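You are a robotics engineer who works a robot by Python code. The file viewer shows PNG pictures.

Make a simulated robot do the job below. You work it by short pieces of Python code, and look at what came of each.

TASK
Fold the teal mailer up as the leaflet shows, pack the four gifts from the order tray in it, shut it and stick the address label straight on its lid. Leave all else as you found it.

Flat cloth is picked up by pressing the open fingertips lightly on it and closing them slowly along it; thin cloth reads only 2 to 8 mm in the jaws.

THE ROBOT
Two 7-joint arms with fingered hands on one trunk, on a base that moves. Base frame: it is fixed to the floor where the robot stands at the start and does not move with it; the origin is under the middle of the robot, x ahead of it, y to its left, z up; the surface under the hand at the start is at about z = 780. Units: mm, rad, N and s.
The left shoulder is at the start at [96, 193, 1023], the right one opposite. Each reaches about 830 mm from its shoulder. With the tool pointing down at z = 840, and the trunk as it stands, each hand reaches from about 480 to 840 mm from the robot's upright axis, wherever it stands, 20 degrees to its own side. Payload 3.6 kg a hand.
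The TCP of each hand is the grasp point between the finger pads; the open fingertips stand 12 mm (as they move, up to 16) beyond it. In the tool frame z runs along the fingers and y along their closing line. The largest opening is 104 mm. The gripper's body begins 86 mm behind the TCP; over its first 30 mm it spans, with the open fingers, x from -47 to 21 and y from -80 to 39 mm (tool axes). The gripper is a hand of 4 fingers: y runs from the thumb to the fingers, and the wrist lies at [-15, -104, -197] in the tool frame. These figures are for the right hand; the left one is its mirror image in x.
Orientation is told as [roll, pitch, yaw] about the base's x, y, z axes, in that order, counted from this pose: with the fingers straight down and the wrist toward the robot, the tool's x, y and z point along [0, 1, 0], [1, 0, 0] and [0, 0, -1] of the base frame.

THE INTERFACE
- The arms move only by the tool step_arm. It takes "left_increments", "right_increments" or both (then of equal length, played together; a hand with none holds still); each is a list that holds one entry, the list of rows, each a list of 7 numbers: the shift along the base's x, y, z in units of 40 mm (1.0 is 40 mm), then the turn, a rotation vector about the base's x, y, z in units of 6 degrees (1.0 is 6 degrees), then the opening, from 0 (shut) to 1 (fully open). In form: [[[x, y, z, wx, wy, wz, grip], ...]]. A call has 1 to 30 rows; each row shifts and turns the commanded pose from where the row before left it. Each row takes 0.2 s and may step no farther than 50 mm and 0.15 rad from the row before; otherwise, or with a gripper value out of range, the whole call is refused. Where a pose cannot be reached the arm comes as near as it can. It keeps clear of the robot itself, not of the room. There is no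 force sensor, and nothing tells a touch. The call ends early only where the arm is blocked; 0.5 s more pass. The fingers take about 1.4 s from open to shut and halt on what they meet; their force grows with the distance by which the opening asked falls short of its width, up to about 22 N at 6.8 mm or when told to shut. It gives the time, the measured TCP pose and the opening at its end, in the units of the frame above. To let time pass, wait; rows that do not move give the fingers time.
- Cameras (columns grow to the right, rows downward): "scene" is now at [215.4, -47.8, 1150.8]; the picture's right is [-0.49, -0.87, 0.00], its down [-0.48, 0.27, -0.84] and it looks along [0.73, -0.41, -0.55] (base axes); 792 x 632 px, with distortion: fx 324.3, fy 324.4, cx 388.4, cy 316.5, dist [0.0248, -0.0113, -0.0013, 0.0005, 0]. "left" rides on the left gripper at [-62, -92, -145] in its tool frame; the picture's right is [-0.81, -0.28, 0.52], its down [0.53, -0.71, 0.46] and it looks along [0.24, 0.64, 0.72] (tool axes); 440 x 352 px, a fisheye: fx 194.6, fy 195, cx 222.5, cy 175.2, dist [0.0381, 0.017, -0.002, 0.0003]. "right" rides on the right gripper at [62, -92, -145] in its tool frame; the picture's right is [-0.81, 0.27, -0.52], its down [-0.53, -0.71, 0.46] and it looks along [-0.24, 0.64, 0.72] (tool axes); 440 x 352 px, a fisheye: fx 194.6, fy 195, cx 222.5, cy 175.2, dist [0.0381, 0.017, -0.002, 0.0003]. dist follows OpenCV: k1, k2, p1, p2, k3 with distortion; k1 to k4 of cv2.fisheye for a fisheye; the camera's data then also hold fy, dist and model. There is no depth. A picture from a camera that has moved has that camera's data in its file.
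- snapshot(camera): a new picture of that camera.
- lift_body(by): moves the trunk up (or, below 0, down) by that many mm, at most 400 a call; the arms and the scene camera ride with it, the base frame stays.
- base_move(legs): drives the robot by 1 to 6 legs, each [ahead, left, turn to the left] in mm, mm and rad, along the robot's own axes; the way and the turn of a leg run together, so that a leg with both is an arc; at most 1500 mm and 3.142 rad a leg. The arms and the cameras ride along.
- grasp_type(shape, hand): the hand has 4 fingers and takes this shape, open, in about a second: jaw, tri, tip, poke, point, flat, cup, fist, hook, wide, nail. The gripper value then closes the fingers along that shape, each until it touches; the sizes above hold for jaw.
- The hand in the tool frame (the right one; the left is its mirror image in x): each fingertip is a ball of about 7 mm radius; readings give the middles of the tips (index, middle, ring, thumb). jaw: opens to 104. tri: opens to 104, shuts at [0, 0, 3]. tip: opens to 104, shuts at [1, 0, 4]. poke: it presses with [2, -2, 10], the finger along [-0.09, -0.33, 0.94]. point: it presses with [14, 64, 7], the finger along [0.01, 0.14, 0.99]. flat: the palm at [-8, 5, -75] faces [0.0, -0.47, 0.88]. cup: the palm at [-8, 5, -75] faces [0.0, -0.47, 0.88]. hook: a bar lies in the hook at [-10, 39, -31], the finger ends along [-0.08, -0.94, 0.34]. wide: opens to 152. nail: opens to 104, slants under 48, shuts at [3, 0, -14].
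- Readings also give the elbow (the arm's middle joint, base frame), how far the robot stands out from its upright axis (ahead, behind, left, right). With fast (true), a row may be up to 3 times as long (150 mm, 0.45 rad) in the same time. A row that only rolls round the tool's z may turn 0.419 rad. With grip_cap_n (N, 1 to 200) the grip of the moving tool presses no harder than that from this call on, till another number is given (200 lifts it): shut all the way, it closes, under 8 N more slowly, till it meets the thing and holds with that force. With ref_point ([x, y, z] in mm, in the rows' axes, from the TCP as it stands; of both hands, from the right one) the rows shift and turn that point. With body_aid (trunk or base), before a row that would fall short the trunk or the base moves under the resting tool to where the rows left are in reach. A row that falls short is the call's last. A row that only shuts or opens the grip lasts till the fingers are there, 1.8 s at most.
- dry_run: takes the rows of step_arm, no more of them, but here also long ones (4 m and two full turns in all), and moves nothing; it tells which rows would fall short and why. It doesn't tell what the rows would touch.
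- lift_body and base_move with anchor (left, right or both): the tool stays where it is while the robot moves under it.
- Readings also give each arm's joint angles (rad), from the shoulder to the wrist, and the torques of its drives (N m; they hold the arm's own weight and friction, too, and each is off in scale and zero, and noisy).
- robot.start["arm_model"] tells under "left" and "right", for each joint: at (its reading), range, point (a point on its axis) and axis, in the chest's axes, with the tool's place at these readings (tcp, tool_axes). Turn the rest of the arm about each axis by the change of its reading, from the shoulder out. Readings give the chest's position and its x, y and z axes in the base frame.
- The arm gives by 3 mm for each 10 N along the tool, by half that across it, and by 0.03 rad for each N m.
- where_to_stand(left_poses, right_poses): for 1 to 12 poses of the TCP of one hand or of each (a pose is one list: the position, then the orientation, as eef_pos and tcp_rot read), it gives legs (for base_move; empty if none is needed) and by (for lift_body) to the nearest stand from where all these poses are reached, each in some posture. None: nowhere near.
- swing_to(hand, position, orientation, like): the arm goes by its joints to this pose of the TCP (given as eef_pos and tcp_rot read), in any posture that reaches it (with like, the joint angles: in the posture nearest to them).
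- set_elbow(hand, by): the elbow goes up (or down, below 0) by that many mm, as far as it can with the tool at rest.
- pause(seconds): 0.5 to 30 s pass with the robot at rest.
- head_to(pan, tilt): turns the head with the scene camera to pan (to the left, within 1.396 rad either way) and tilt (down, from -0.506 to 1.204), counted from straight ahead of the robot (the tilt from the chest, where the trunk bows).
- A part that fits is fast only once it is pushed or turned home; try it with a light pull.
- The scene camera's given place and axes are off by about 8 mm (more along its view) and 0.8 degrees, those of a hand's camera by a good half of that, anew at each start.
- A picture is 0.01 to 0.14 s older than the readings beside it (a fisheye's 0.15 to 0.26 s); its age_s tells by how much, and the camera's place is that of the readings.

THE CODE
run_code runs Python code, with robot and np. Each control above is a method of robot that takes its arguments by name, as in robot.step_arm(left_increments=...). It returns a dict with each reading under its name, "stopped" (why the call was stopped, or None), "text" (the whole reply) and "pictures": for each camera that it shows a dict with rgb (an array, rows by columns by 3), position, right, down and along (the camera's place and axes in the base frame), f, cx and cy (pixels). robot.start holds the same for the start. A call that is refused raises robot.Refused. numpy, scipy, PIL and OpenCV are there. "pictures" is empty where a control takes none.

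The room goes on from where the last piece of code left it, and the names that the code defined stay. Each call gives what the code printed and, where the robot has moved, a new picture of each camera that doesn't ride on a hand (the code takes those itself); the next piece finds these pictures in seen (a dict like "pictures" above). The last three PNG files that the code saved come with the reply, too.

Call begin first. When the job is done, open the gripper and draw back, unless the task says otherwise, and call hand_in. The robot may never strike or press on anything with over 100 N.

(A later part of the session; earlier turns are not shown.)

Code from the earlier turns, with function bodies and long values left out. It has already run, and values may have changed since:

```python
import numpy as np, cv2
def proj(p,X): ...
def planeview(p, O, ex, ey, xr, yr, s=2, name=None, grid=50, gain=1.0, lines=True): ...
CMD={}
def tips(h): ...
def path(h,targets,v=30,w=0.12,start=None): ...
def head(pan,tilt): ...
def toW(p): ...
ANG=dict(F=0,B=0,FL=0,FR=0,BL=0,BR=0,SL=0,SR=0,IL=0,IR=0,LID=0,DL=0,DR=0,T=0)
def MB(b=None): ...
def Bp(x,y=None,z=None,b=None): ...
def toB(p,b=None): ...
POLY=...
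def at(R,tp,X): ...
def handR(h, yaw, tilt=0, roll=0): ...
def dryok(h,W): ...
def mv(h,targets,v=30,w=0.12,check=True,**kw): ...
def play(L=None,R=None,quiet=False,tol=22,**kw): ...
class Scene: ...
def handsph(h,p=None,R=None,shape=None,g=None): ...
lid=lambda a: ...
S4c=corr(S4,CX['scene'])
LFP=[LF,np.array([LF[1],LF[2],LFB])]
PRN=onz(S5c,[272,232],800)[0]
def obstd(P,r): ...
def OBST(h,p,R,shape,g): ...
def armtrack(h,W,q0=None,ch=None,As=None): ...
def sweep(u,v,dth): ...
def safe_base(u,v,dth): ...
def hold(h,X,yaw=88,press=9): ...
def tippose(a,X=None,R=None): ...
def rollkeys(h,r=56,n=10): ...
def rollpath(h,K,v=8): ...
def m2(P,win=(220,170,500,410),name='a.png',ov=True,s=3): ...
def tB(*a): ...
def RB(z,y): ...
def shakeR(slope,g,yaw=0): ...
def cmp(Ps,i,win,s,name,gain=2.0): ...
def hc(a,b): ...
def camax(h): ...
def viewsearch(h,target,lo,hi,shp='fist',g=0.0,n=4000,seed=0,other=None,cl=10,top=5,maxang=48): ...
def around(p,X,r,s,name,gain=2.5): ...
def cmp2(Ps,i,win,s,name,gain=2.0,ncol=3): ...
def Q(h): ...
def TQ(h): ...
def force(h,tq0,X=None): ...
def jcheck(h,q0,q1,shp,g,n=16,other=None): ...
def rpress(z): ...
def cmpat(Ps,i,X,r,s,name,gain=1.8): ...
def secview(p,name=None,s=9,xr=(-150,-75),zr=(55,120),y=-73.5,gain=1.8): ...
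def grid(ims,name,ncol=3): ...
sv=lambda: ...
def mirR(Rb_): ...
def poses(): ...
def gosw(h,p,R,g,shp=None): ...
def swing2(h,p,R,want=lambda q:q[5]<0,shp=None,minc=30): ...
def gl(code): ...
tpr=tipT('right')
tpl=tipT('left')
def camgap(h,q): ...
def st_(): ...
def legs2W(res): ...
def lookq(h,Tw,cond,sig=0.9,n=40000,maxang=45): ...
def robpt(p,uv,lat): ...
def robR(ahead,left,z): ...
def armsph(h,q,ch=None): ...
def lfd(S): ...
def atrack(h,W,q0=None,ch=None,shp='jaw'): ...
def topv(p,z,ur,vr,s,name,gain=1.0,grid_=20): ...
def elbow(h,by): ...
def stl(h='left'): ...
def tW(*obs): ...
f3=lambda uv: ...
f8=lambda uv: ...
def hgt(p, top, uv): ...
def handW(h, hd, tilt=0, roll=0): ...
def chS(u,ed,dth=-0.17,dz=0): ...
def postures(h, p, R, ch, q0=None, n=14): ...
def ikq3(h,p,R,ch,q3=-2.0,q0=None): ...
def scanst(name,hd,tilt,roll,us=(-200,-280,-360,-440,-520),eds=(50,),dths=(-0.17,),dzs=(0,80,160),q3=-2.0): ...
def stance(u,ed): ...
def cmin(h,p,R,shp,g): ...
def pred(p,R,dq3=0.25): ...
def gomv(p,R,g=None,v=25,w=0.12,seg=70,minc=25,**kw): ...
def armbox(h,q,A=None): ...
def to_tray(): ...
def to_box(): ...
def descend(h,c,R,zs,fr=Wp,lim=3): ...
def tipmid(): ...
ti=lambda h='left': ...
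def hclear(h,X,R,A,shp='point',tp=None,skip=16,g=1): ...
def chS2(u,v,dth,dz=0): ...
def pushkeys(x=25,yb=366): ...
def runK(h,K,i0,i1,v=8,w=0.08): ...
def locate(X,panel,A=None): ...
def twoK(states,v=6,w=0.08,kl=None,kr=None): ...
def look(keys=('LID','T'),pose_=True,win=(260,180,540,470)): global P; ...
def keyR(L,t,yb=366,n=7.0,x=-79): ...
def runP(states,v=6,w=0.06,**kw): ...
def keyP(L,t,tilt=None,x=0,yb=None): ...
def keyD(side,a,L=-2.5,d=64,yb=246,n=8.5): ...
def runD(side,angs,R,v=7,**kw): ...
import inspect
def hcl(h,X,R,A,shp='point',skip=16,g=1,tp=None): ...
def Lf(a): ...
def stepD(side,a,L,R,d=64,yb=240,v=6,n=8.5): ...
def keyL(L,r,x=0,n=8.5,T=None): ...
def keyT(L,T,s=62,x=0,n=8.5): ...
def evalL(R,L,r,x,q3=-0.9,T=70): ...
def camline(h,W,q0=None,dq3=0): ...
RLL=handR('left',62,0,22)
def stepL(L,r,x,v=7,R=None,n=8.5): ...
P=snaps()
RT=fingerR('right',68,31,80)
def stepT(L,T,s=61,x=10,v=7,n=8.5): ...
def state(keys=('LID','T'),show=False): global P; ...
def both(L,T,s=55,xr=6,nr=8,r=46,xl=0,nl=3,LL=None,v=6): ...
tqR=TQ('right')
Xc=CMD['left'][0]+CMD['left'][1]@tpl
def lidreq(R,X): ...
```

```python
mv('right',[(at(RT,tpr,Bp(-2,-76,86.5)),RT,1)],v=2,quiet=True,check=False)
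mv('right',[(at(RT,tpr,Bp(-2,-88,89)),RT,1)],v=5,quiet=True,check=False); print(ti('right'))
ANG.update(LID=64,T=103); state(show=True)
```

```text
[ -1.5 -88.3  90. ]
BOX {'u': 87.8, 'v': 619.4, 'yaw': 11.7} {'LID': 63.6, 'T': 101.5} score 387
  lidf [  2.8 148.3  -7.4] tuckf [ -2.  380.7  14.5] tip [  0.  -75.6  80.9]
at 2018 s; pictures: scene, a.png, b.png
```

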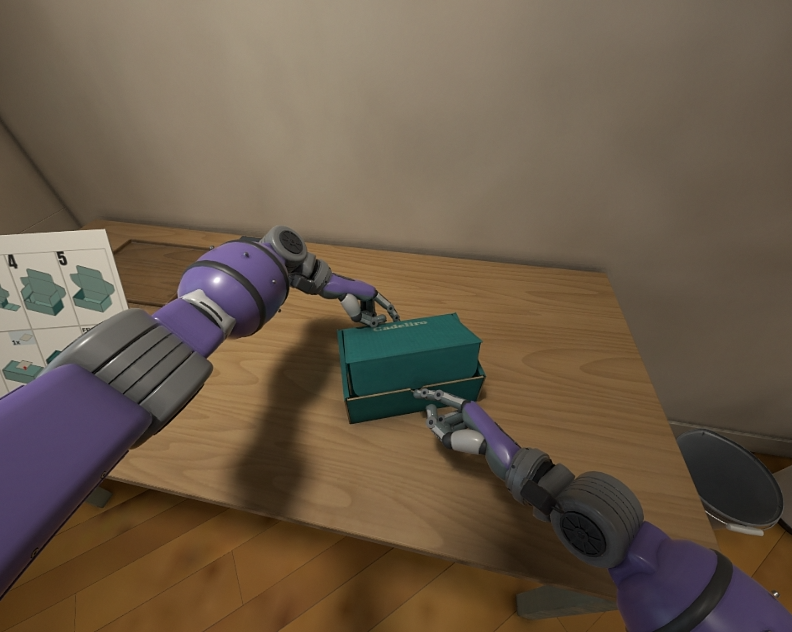

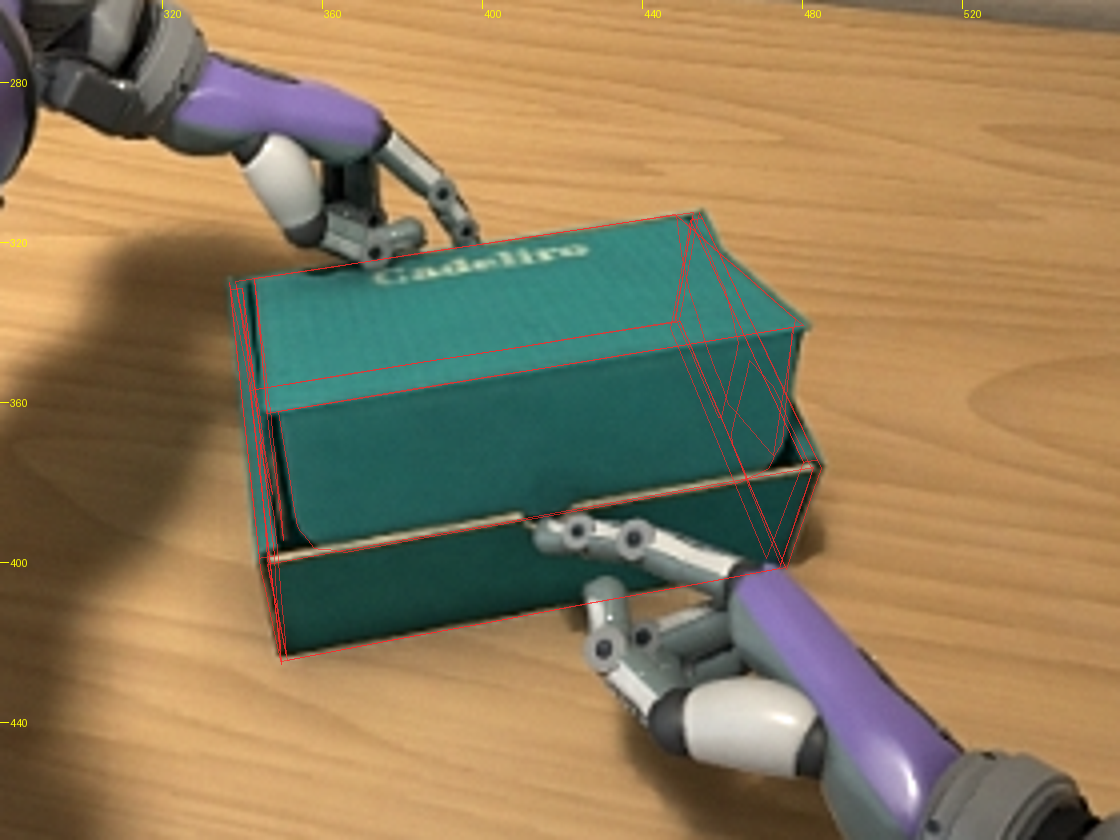

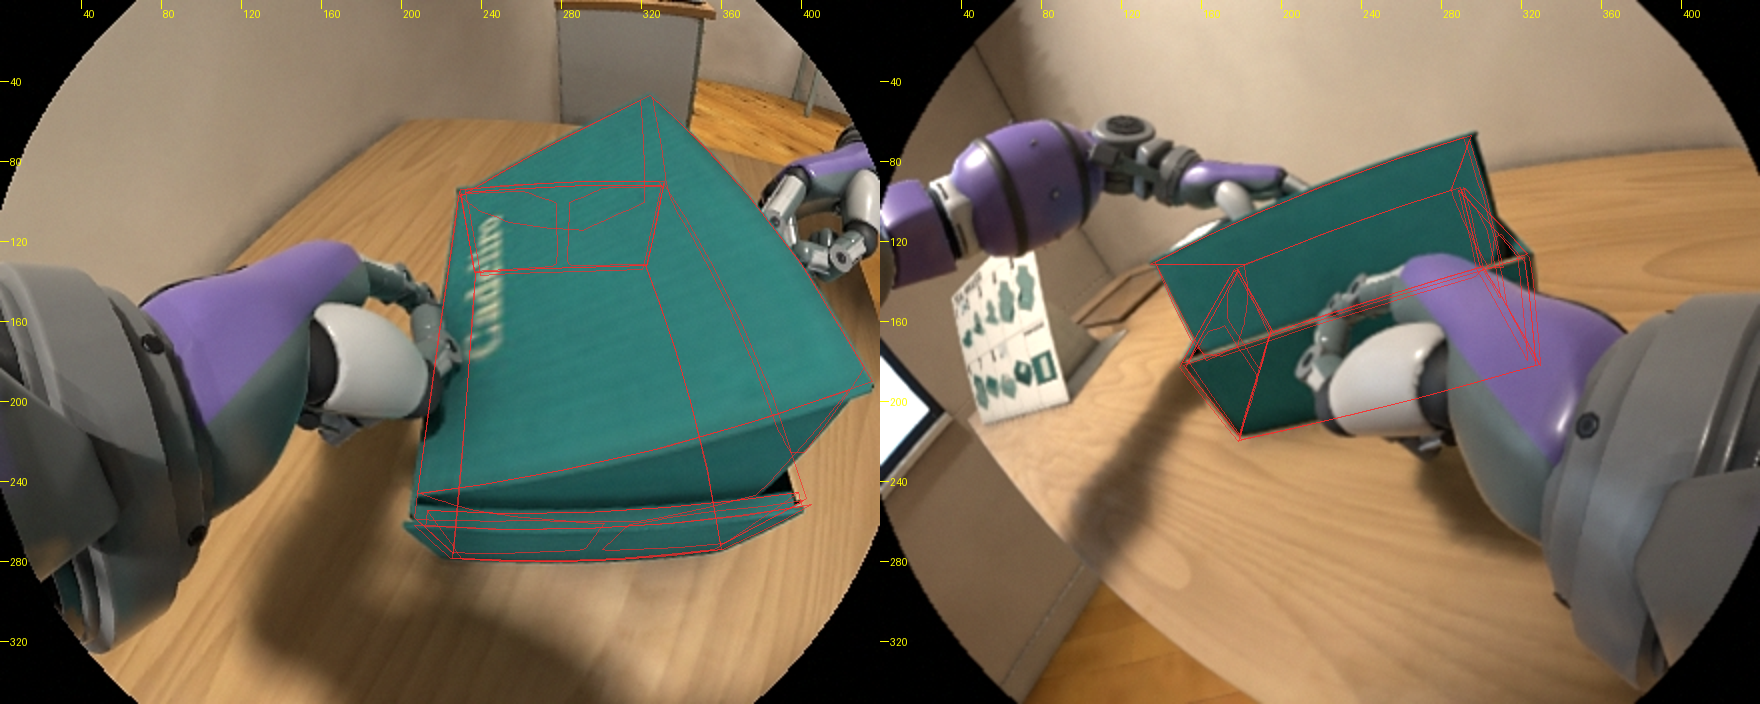

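```python
RL2=handR('left',58,0,12)
XL,_=keyL(59,112,0,n=9)
W1=[(at(RLL,tpl,Bp(3,93,74)),RLL,1),(at(RLL,tpl,Bp(3,93,115)),RLL,1),(at(RL2,tpl,Bp(0,30,160)),RL2,1),(at(RL2,tpl,XL),RL2,1)]
WL=path('left',W1,12,0.1); print([hcl('left',p+R@tpl,R,{},skip=0)[0][1] for p,R,g in WL],camline('left',WL)[0])
assert 'every row' in dryok('left',WL)
play(L=WL,quiet=True); mv('right',[(at(RT,tpr,Bp(60,-115,110)),RT,1)],v=20,quiet=True)
tqL=TQ('left')
for L in (64,69,75,80,84): stepL(L,114,0,R=RL2,n=7)
ANG.update(LID=84,T=93); state(('LID',),show=True)
```

```text
[6.0, 5.9, 8.6, 15.8, 24.7, 26.0, 27.3, 28.6, 29.9, 31.3, 32.7, 34.1, 35.6, 28.9, 22.2, 15.6, 8.9] [(21, 0.47), (21, 0.54), (22, 0.59), (22, 0.64), (22, 0.65), (30, 0.72), (36, 0.78), (42, 0.82), (47, 0.84), (52, 0.86), (56, 0.88), (60, 0.89), (64, 0.88), (66, 0.83), (68, 0.79), (69, 0.74), (71, 0.7)]
64 114 [  0.  -20.2 142.8] [ -0.3 -22.6 146.9] [-0.9 -1.7 -1.7]
69 114 [ -0.  -24.9 134. ] [  1.3 -27.1 136.7] [-0.7 -2.1 -1.8]
75 114 [  0.  -29.5 122.9] [  1.7 -30.8 126.1] [ 1.2 -1.5 -3. ]
80 114 [ -0.  -32.4 113.4] [  1.8 -35.1 117.7] [-2.9 -2.6 -1.2]
84 114 [ -0.  -34.1 105.6] [  1.6 -37.  109.1] [-2.5 -2.2 -1.9]
BOX {'u': 88.0, 'v': 619.0, 'yaw': 11.1} {'LID': 83.2} score 378
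  lidf [  1.9 277.5   8.4] tuckf [ 59.1 308.8  44.4] tip [  0.  -76.6  29.8]
at 2027 s; pictures: scene, a.png, b.png
```

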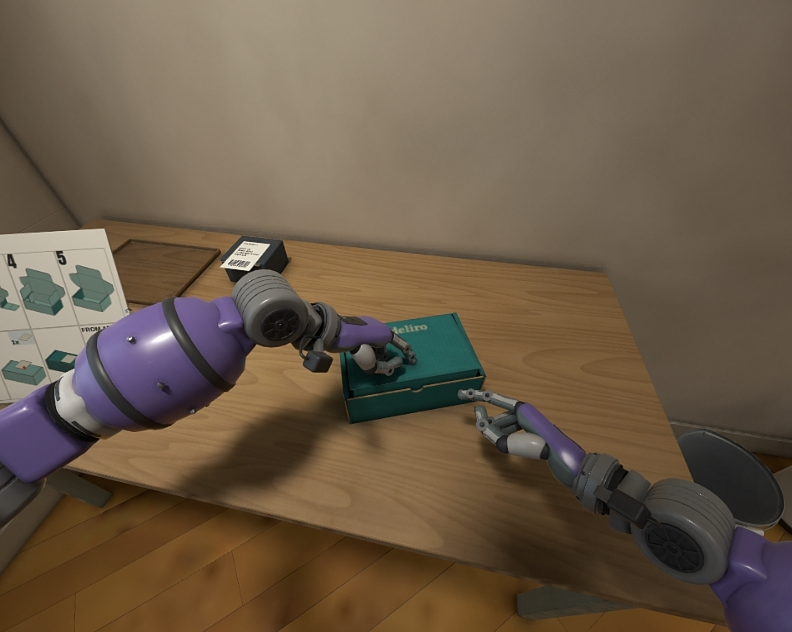

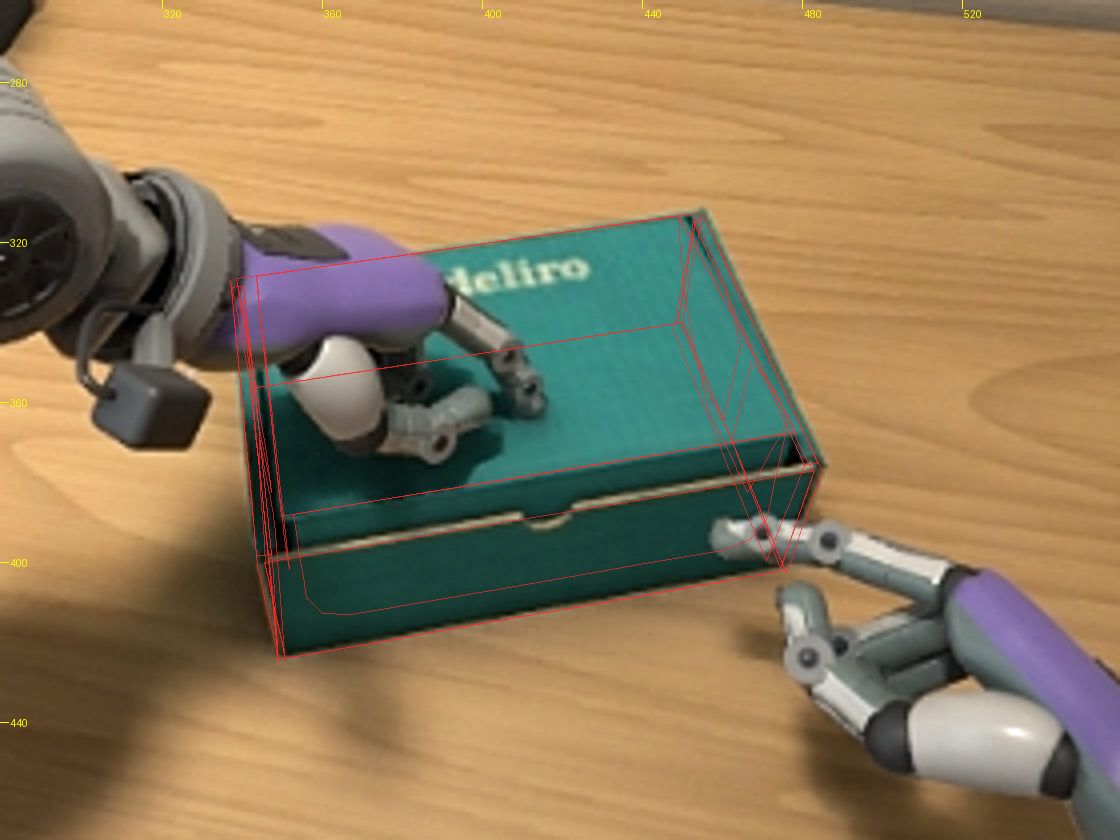

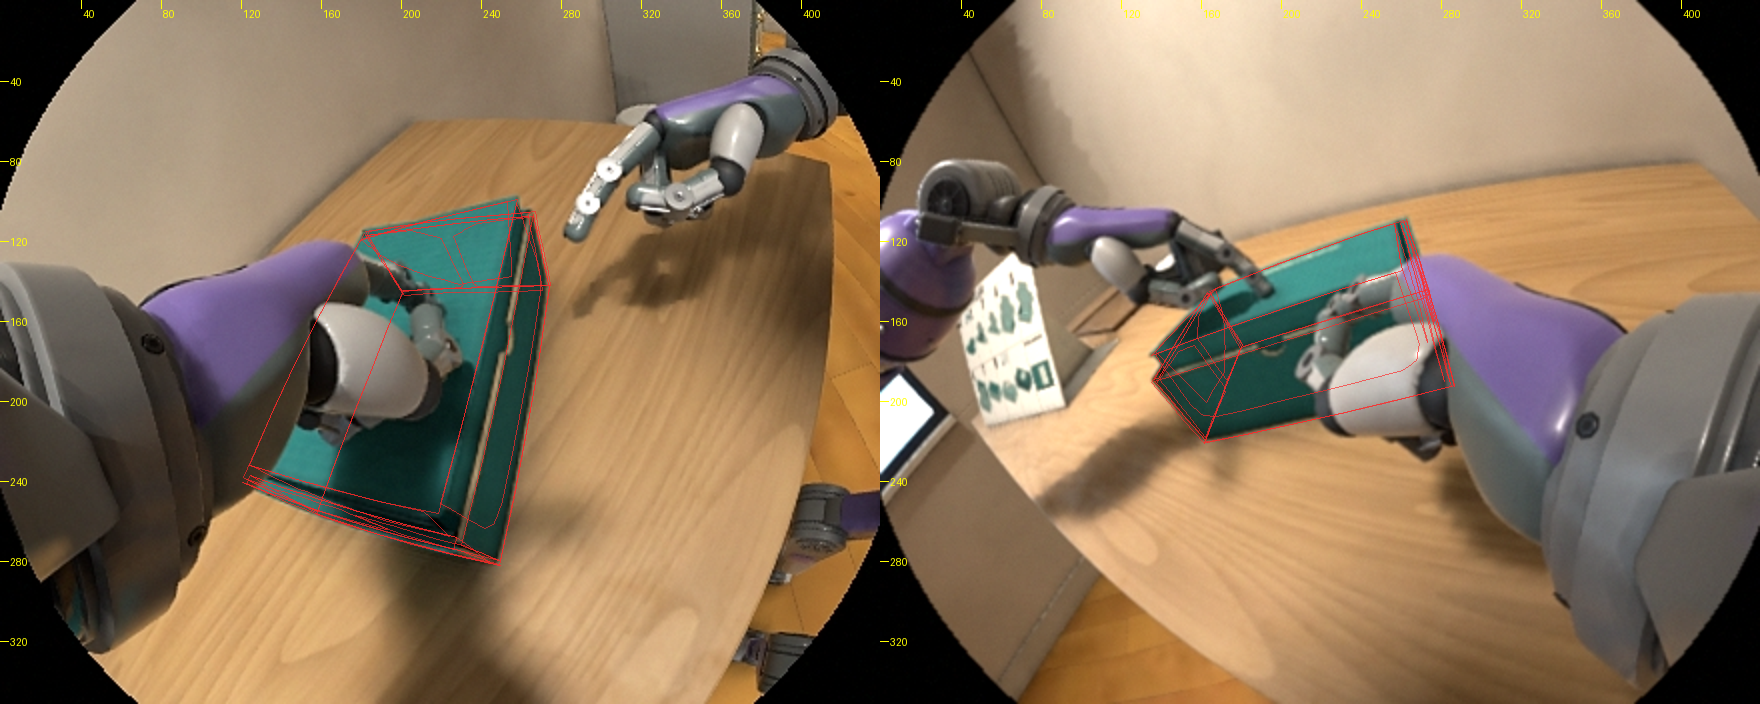

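```python
for z in (101,97,94,91,88,85,82,79):
    mv('left',[(at(RL2,tpl,Bp(0,-40,z)),RL2,1)],v=4,quiet=True,check=False); f=force('left',tqL,tips('left')[0]); print(z,ti('left'),f)
    if f[2]<-10: break
ANG.update(LID=90,T=88); state(('LID',),show=True)
```

```text
101 [ -1.3 -41.5 103.9] [-2.2 -3.4 -1.4]
97 [  0.9 -42.6  99.4] [ 0.3 -1.6 -2.7]
94 [  0.7 -43.   96.5] [-0.7 -2.1 -1.6]
91 [  1.3 -42.1  94.5] [ 0.7 -1.1 -4. ]
88 [  1.7 -43.7  91. ] [-0.1 -1.5 -2.4]
85 [  1.4 -42.8  86.7] [-0.  -1.1 -3.7]
82 [  2.2 -42.5  87.9] [-1.2 -2.2 -5.2]
79 [  1.1 -42.6  88.7] [  1.5  -1.1 -10.8]
BOX {'u': 88.6, 'v': 619.6, 'yaw': 11.1} {'LID': 92.5} score 427
  lidf [  0.5 281.6   7.1] tuckf [ 59.1 280.6  43.1] tip [  0.  -72.2   5.2]
at 2033 s; pictures: scene, a.png, b.png
```

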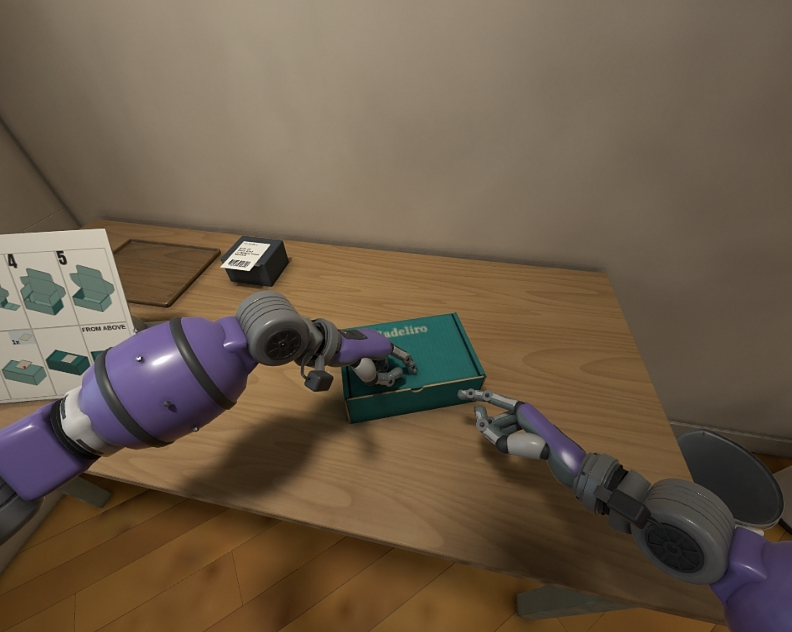

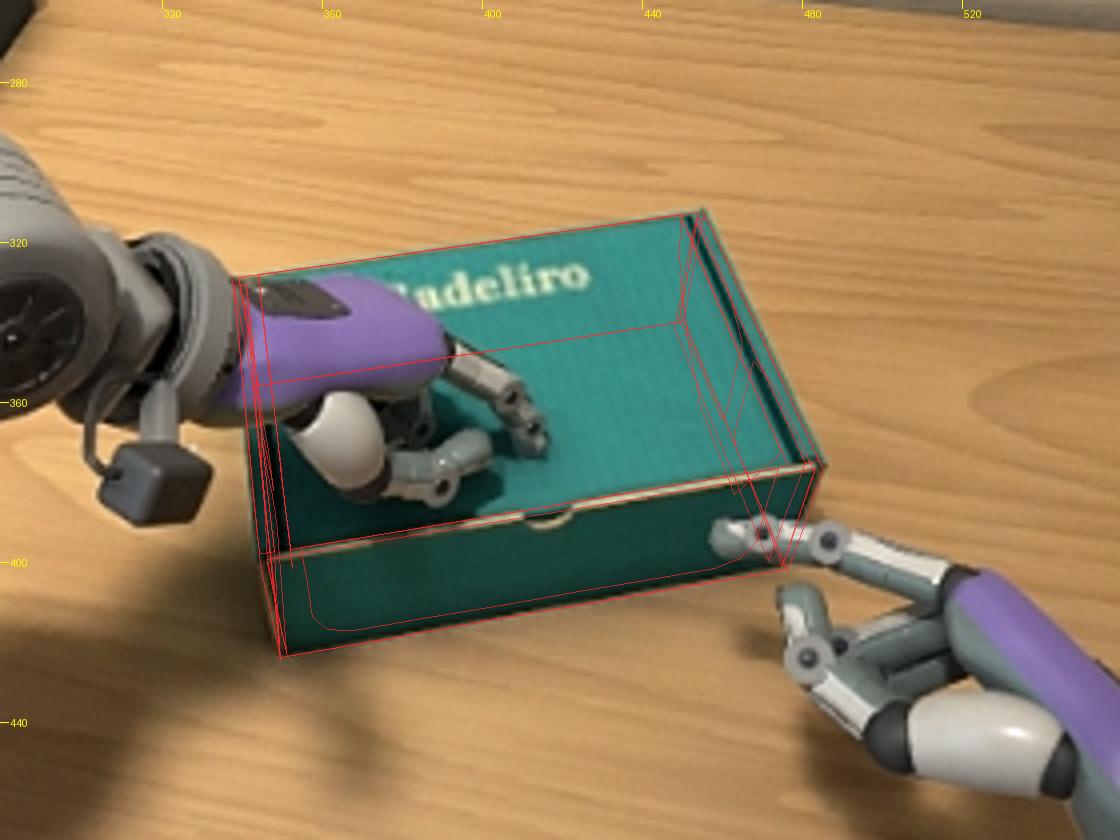

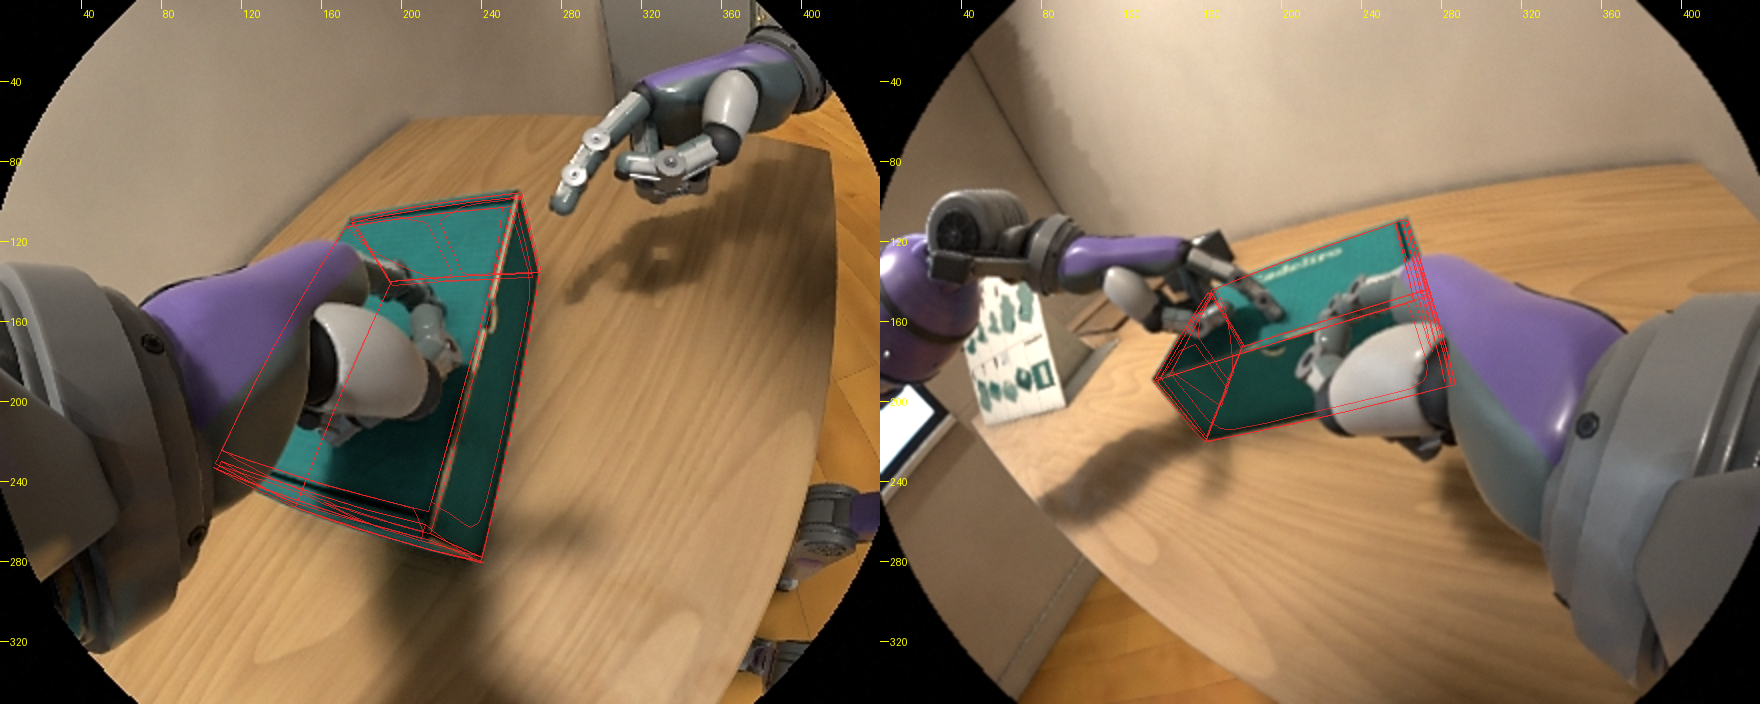

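```python
mv('left',[(at(RL2,tpl,Bp(0,-40,82)),RL2,1)],v=4,quiet=True,check=False)
robot.pause(seconds=20)
mv('left',[(at(RL2,tpl,Bp(0,-40,100)),RL2,1)],v=3,quiet=True,check=False)
mv('left',[(at(RL2,tpl,Bp(-20,-40,140)),RL2,1),(at(RL2,tpl,Bp(-150,-40,150)),RL2,1)],v=20,quiet=True)
robot.pause(seconds=3)
state(('LID',),show=False); m2(P,win=(300,290,510,440),s=7,ov=False)
```

```text
BOX {'u': 88.2, 'v': 619.4, 'yaw': 11.3} {'LID': 92.1} score 514
  lidf [-149.2  279.7   69. ] tuckf [ 59.6 283.4  43.5] tip [  0.  -72.8   6.2]
at 2061 s; pictures: scene, a.png, b.png
```

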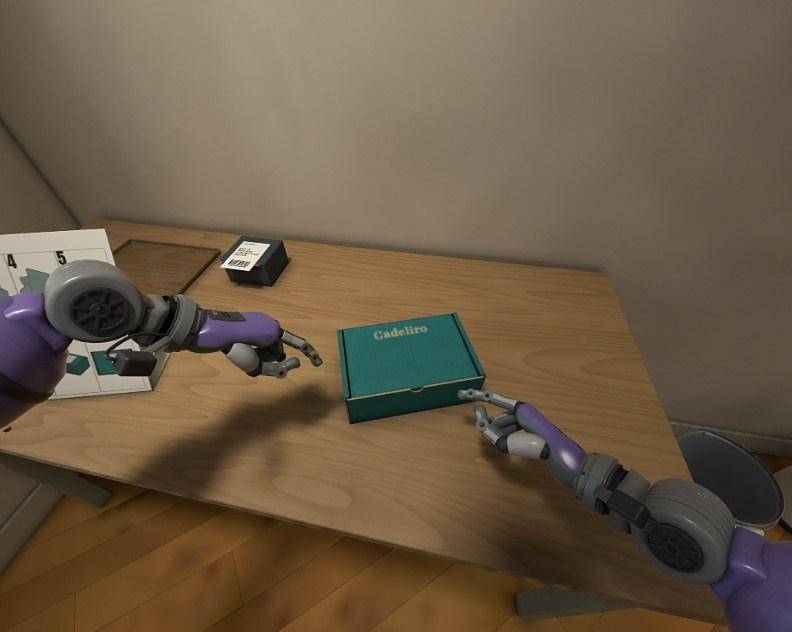

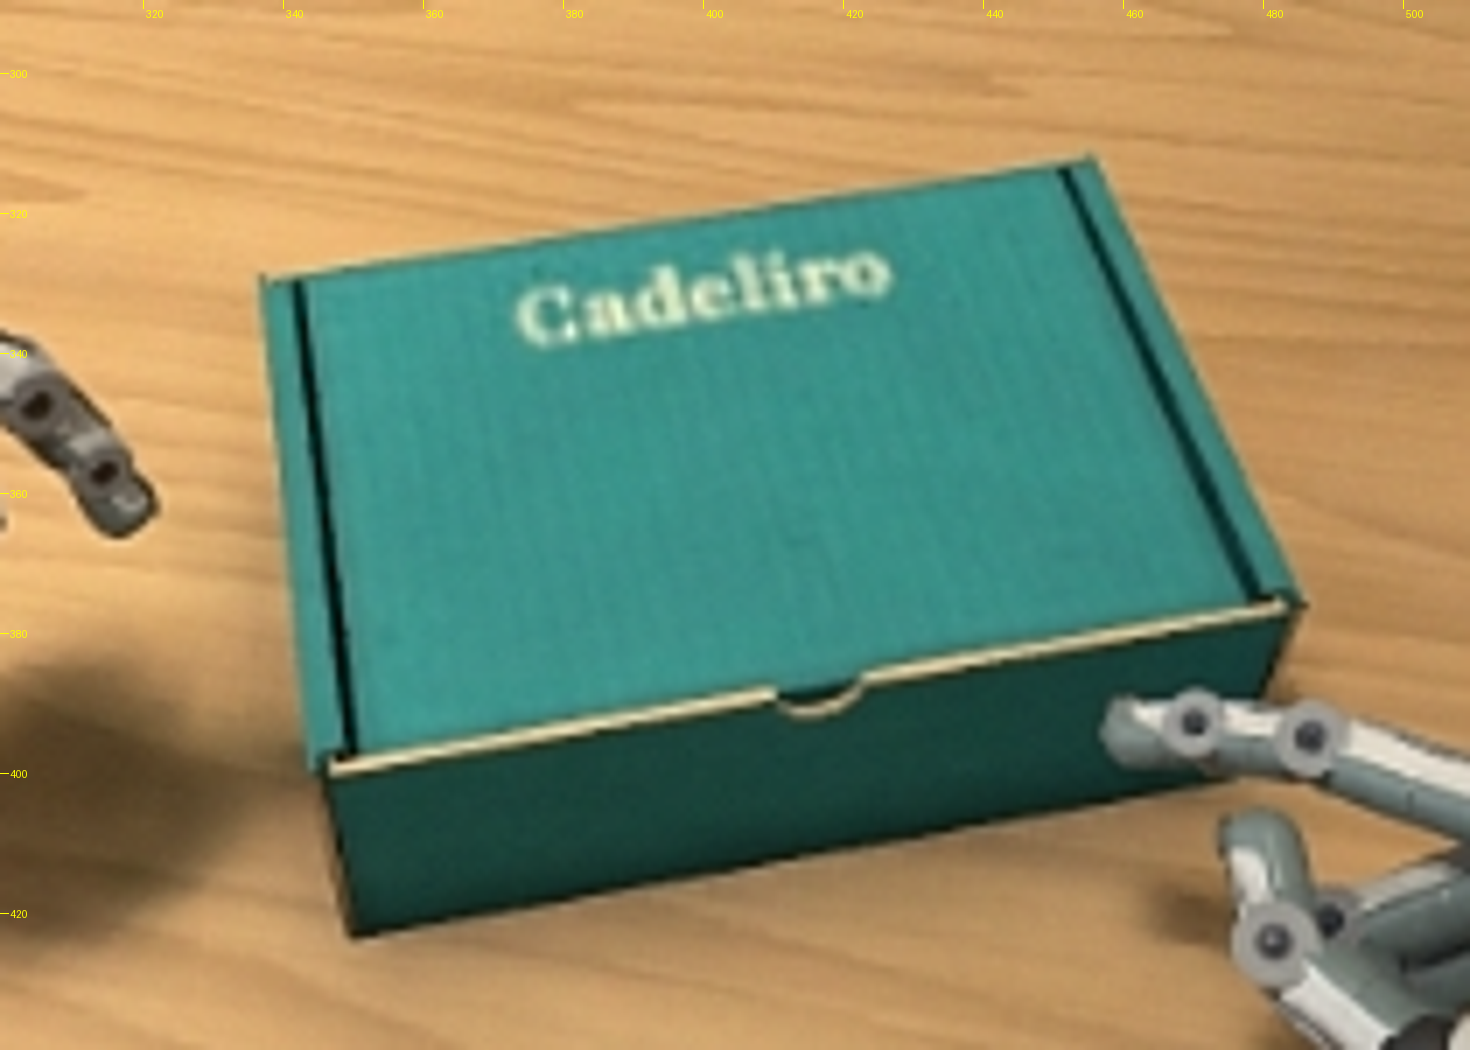

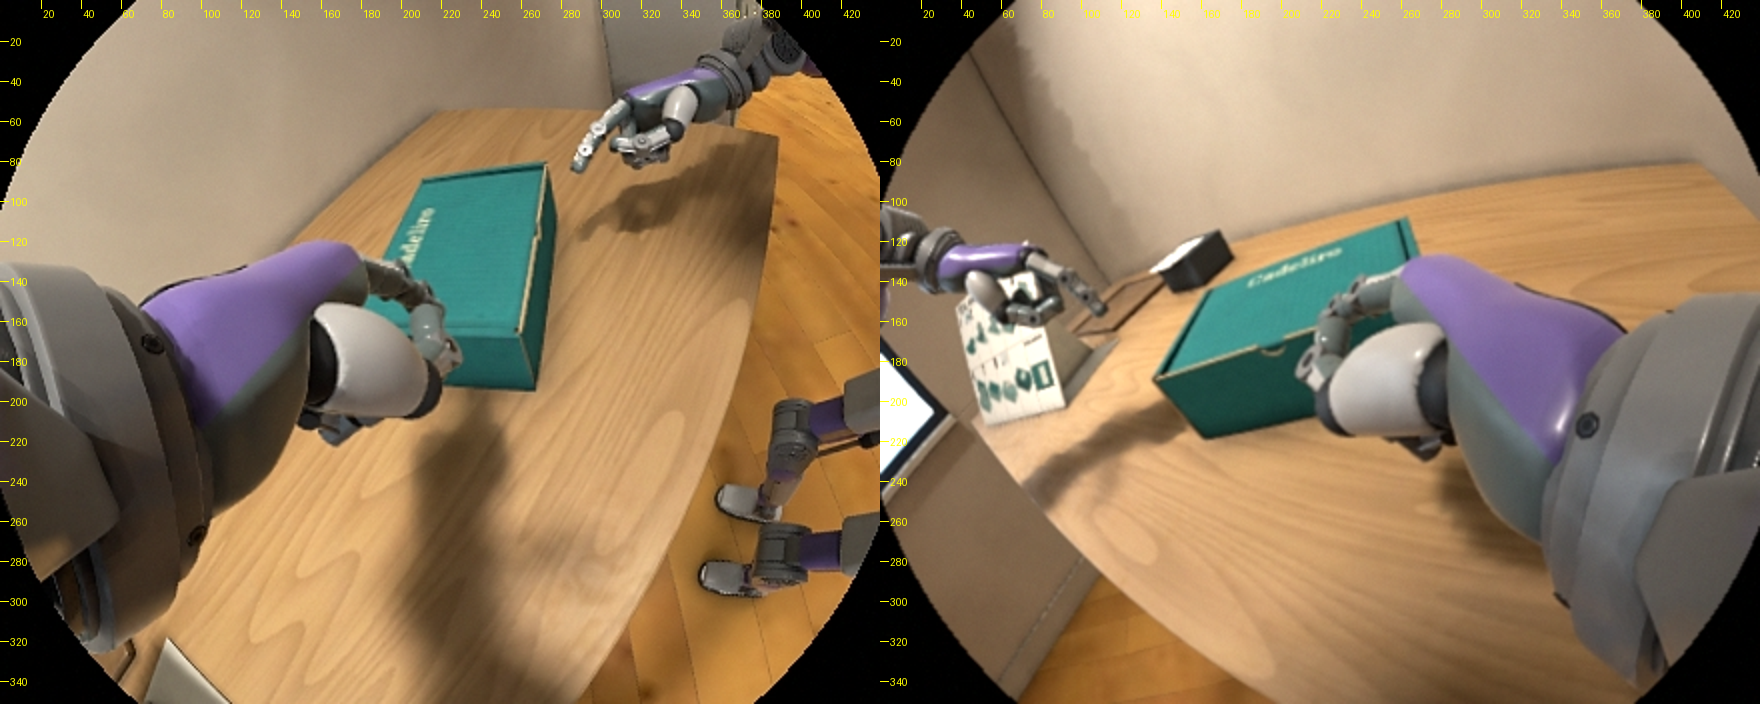

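```python
print(LFP if np.size(LFP)<40 else type(LFP)); print(PRN)
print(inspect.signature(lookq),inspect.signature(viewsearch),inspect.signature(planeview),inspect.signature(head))
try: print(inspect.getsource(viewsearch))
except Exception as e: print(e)
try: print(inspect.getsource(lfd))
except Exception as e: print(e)
import glob,os; print(sorted(glob.glob('*.png')))
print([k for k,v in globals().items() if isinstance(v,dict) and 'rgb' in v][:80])
```

```text
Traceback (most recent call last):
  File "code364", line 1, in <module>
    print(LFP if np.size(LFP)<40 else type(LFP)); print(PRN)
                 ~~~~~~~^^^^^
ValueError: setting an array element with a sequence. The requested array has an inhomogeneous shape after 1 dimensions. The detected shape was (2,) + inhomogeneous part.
at 2061 s; pictures: none, as the robot has not moved
```

```python
for x in LFP: 
    x=np.array(x); print(x.shape, toW(x).min(0).round(0) if x.ndim==2 else x, toW(x).max(0).round(0) if x.ndim==2 else '')
print(type(PRN), np.shape(PRN) if not isinstance(PRN,(tuple,list,dict)) else PRN)
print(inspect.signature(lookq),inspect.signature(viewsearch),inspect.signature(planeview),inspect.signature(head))
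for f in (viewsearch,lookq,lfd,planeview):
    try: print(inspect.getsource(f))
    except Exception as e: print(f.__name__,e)
import glob,os; print(sorted(glob.glob('*.png')))
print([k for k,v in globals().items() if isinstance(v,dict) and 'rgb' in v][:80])
```

```text
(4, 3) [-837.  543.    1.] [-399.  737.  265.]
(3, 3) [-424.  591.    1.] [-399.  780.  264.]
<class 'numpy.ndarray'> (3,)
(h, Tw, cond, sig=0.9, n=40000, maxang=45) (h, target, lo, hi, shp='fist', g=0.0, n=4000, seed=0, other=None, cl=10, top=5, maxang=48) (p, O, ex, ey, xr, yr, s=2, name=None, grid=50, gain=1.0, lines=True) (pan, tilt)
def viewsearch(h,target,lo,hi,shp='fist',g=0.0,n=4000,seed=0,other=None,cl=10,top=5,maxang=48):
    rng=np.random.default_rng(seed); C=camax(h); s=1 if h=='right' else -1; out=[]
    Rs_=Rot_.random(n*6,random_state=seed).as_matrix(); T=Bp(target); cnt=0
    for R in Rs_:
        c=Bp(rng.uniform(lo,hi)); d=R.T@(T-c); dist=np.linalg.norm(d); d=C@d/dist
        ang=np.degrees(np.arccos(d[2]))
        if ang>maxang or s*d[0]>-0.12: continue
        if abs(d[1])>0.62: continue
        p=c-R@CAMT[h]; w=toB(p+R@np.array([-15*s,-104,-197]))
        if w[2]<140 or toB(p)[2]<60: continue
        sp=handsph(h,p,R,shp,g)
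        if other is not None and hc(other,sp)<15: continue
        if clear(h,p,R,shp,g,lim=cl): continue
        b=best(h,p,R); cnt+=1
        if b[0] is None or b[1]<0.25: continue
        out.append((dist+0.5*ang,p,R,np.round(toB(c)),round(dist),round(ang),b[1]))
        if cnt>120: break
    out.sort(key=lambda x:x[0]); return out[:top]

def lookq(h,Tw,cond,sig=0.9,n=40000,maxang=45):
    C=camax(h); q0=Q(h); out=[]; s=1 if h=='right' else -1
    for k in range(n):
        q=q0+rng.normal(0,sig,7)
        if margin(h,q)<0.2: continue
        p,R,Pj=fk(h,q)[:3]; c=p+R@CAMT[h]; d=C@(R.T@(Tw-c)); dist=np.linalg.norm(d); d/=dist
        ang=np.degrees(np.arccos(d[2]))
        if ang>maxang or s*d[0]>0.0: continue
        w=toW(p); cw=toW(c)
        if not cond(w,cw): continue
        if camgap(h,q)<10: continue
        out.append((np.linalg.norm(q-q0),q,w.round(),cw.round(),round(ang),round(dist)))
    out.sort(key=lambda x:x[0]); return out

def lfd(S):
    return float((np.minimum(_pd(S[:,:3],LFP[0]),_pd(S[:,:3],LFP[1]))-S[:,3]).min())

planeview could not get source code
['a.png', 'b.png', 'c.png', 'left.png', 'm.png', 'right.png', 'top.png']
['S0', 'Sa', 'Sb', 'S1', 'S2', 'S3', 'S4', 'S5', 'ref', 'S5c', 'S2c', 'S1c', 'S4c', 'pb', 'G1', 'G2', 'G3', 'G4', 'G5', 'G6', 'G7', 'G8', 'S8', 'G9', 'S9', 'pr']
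at 2061 s; pictures: none, as the robot has not moved
```

```python
LF=np.array(LFP[0]); print(toW(LF).round(0)); cen=LF.mean(0)
cands=[]
for k,v in list(globals().items()):
    vs=[v] if isinstance(v,dict) and 'rgb' in v else ([x for x in v if isinstance(x,dict) and 'rgb' in x] if isinstance(v,(list,tuple)) and len(v)<30 else [])
    for i,x in enumerate(vs):
        d=cen-np.array(x['position']); uv=np.ravel(proj(x,cen))
        if d@np.array(x['along'])>0 and 0<uv[0]<x['rgb'].shape[1] and 0<uv[1]<x['rgb'].shape[0]:
            cands.append((round(x['f']/np.linalg.norm(d),2),k,i,uv.round(0).tolist()))
cands.sort(reverse=True); print(cands[:12])
```

```text
[[-821.  543.    1.]
 [-399.  591.    1.]
 [-416.  737.  264.]
 [-837.  691.  265.]]
[(np.float64(0.76), 'S4c', 0, [410.0, 347.0]), (np.float64(0.74), 'S8', 0, [293.0, 623.0]), (np.float64(0.74), 'S5', 0, [295.0, 618.0]), (np.float64(0.74), 'S4', 0, [296.0, 617.0]), (np.float64(0.73), 'S9', 0, [298.0, 619.0]), (np.float64(0.61), 'P2', 0, [210.0, 497.0]), (np.float64(0.54), 'S1c', 0, [370.0, 344.0]), (np.float64(0.53), 'S1', 0, [366.0, 344.0]), (np.float64(0.52), 'Sa', 0, [574.0, 308.0]), (np.float64(0.51), 'S0', 0, [78.0, 303.0]), (np.float64(0.51), 'G2', 0, [418.0, 277.0]), (np.float64(0.49), 'G1', 0, [335.0, 284.0])]
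at 2061 s; pictures: none, as the robot has not moved
```

```python
O=LF[0]; ex=(LF[1]-LF[0]); Wd=np.linalg.norm(ex); ex/=Wd; ey=LF[3]-LF[0]; ey-=ex*(ey@ex); Hd=np.linalg.norm(ey); ey/=Hd; print(Wd,Hd)
planeview(S4c,O,ex,ey,(-10,440),(-10,315),s=3.6,name='a.png',grid=50,lines=False)
planeview(S4c,O,ex,ey,(240,435),(0,150),s=8,name='b.png',grid=10,lines=False)
```

```text
424.774704192573 302.6894460887576
at 2061 s; pictures: a.png, b.png
```

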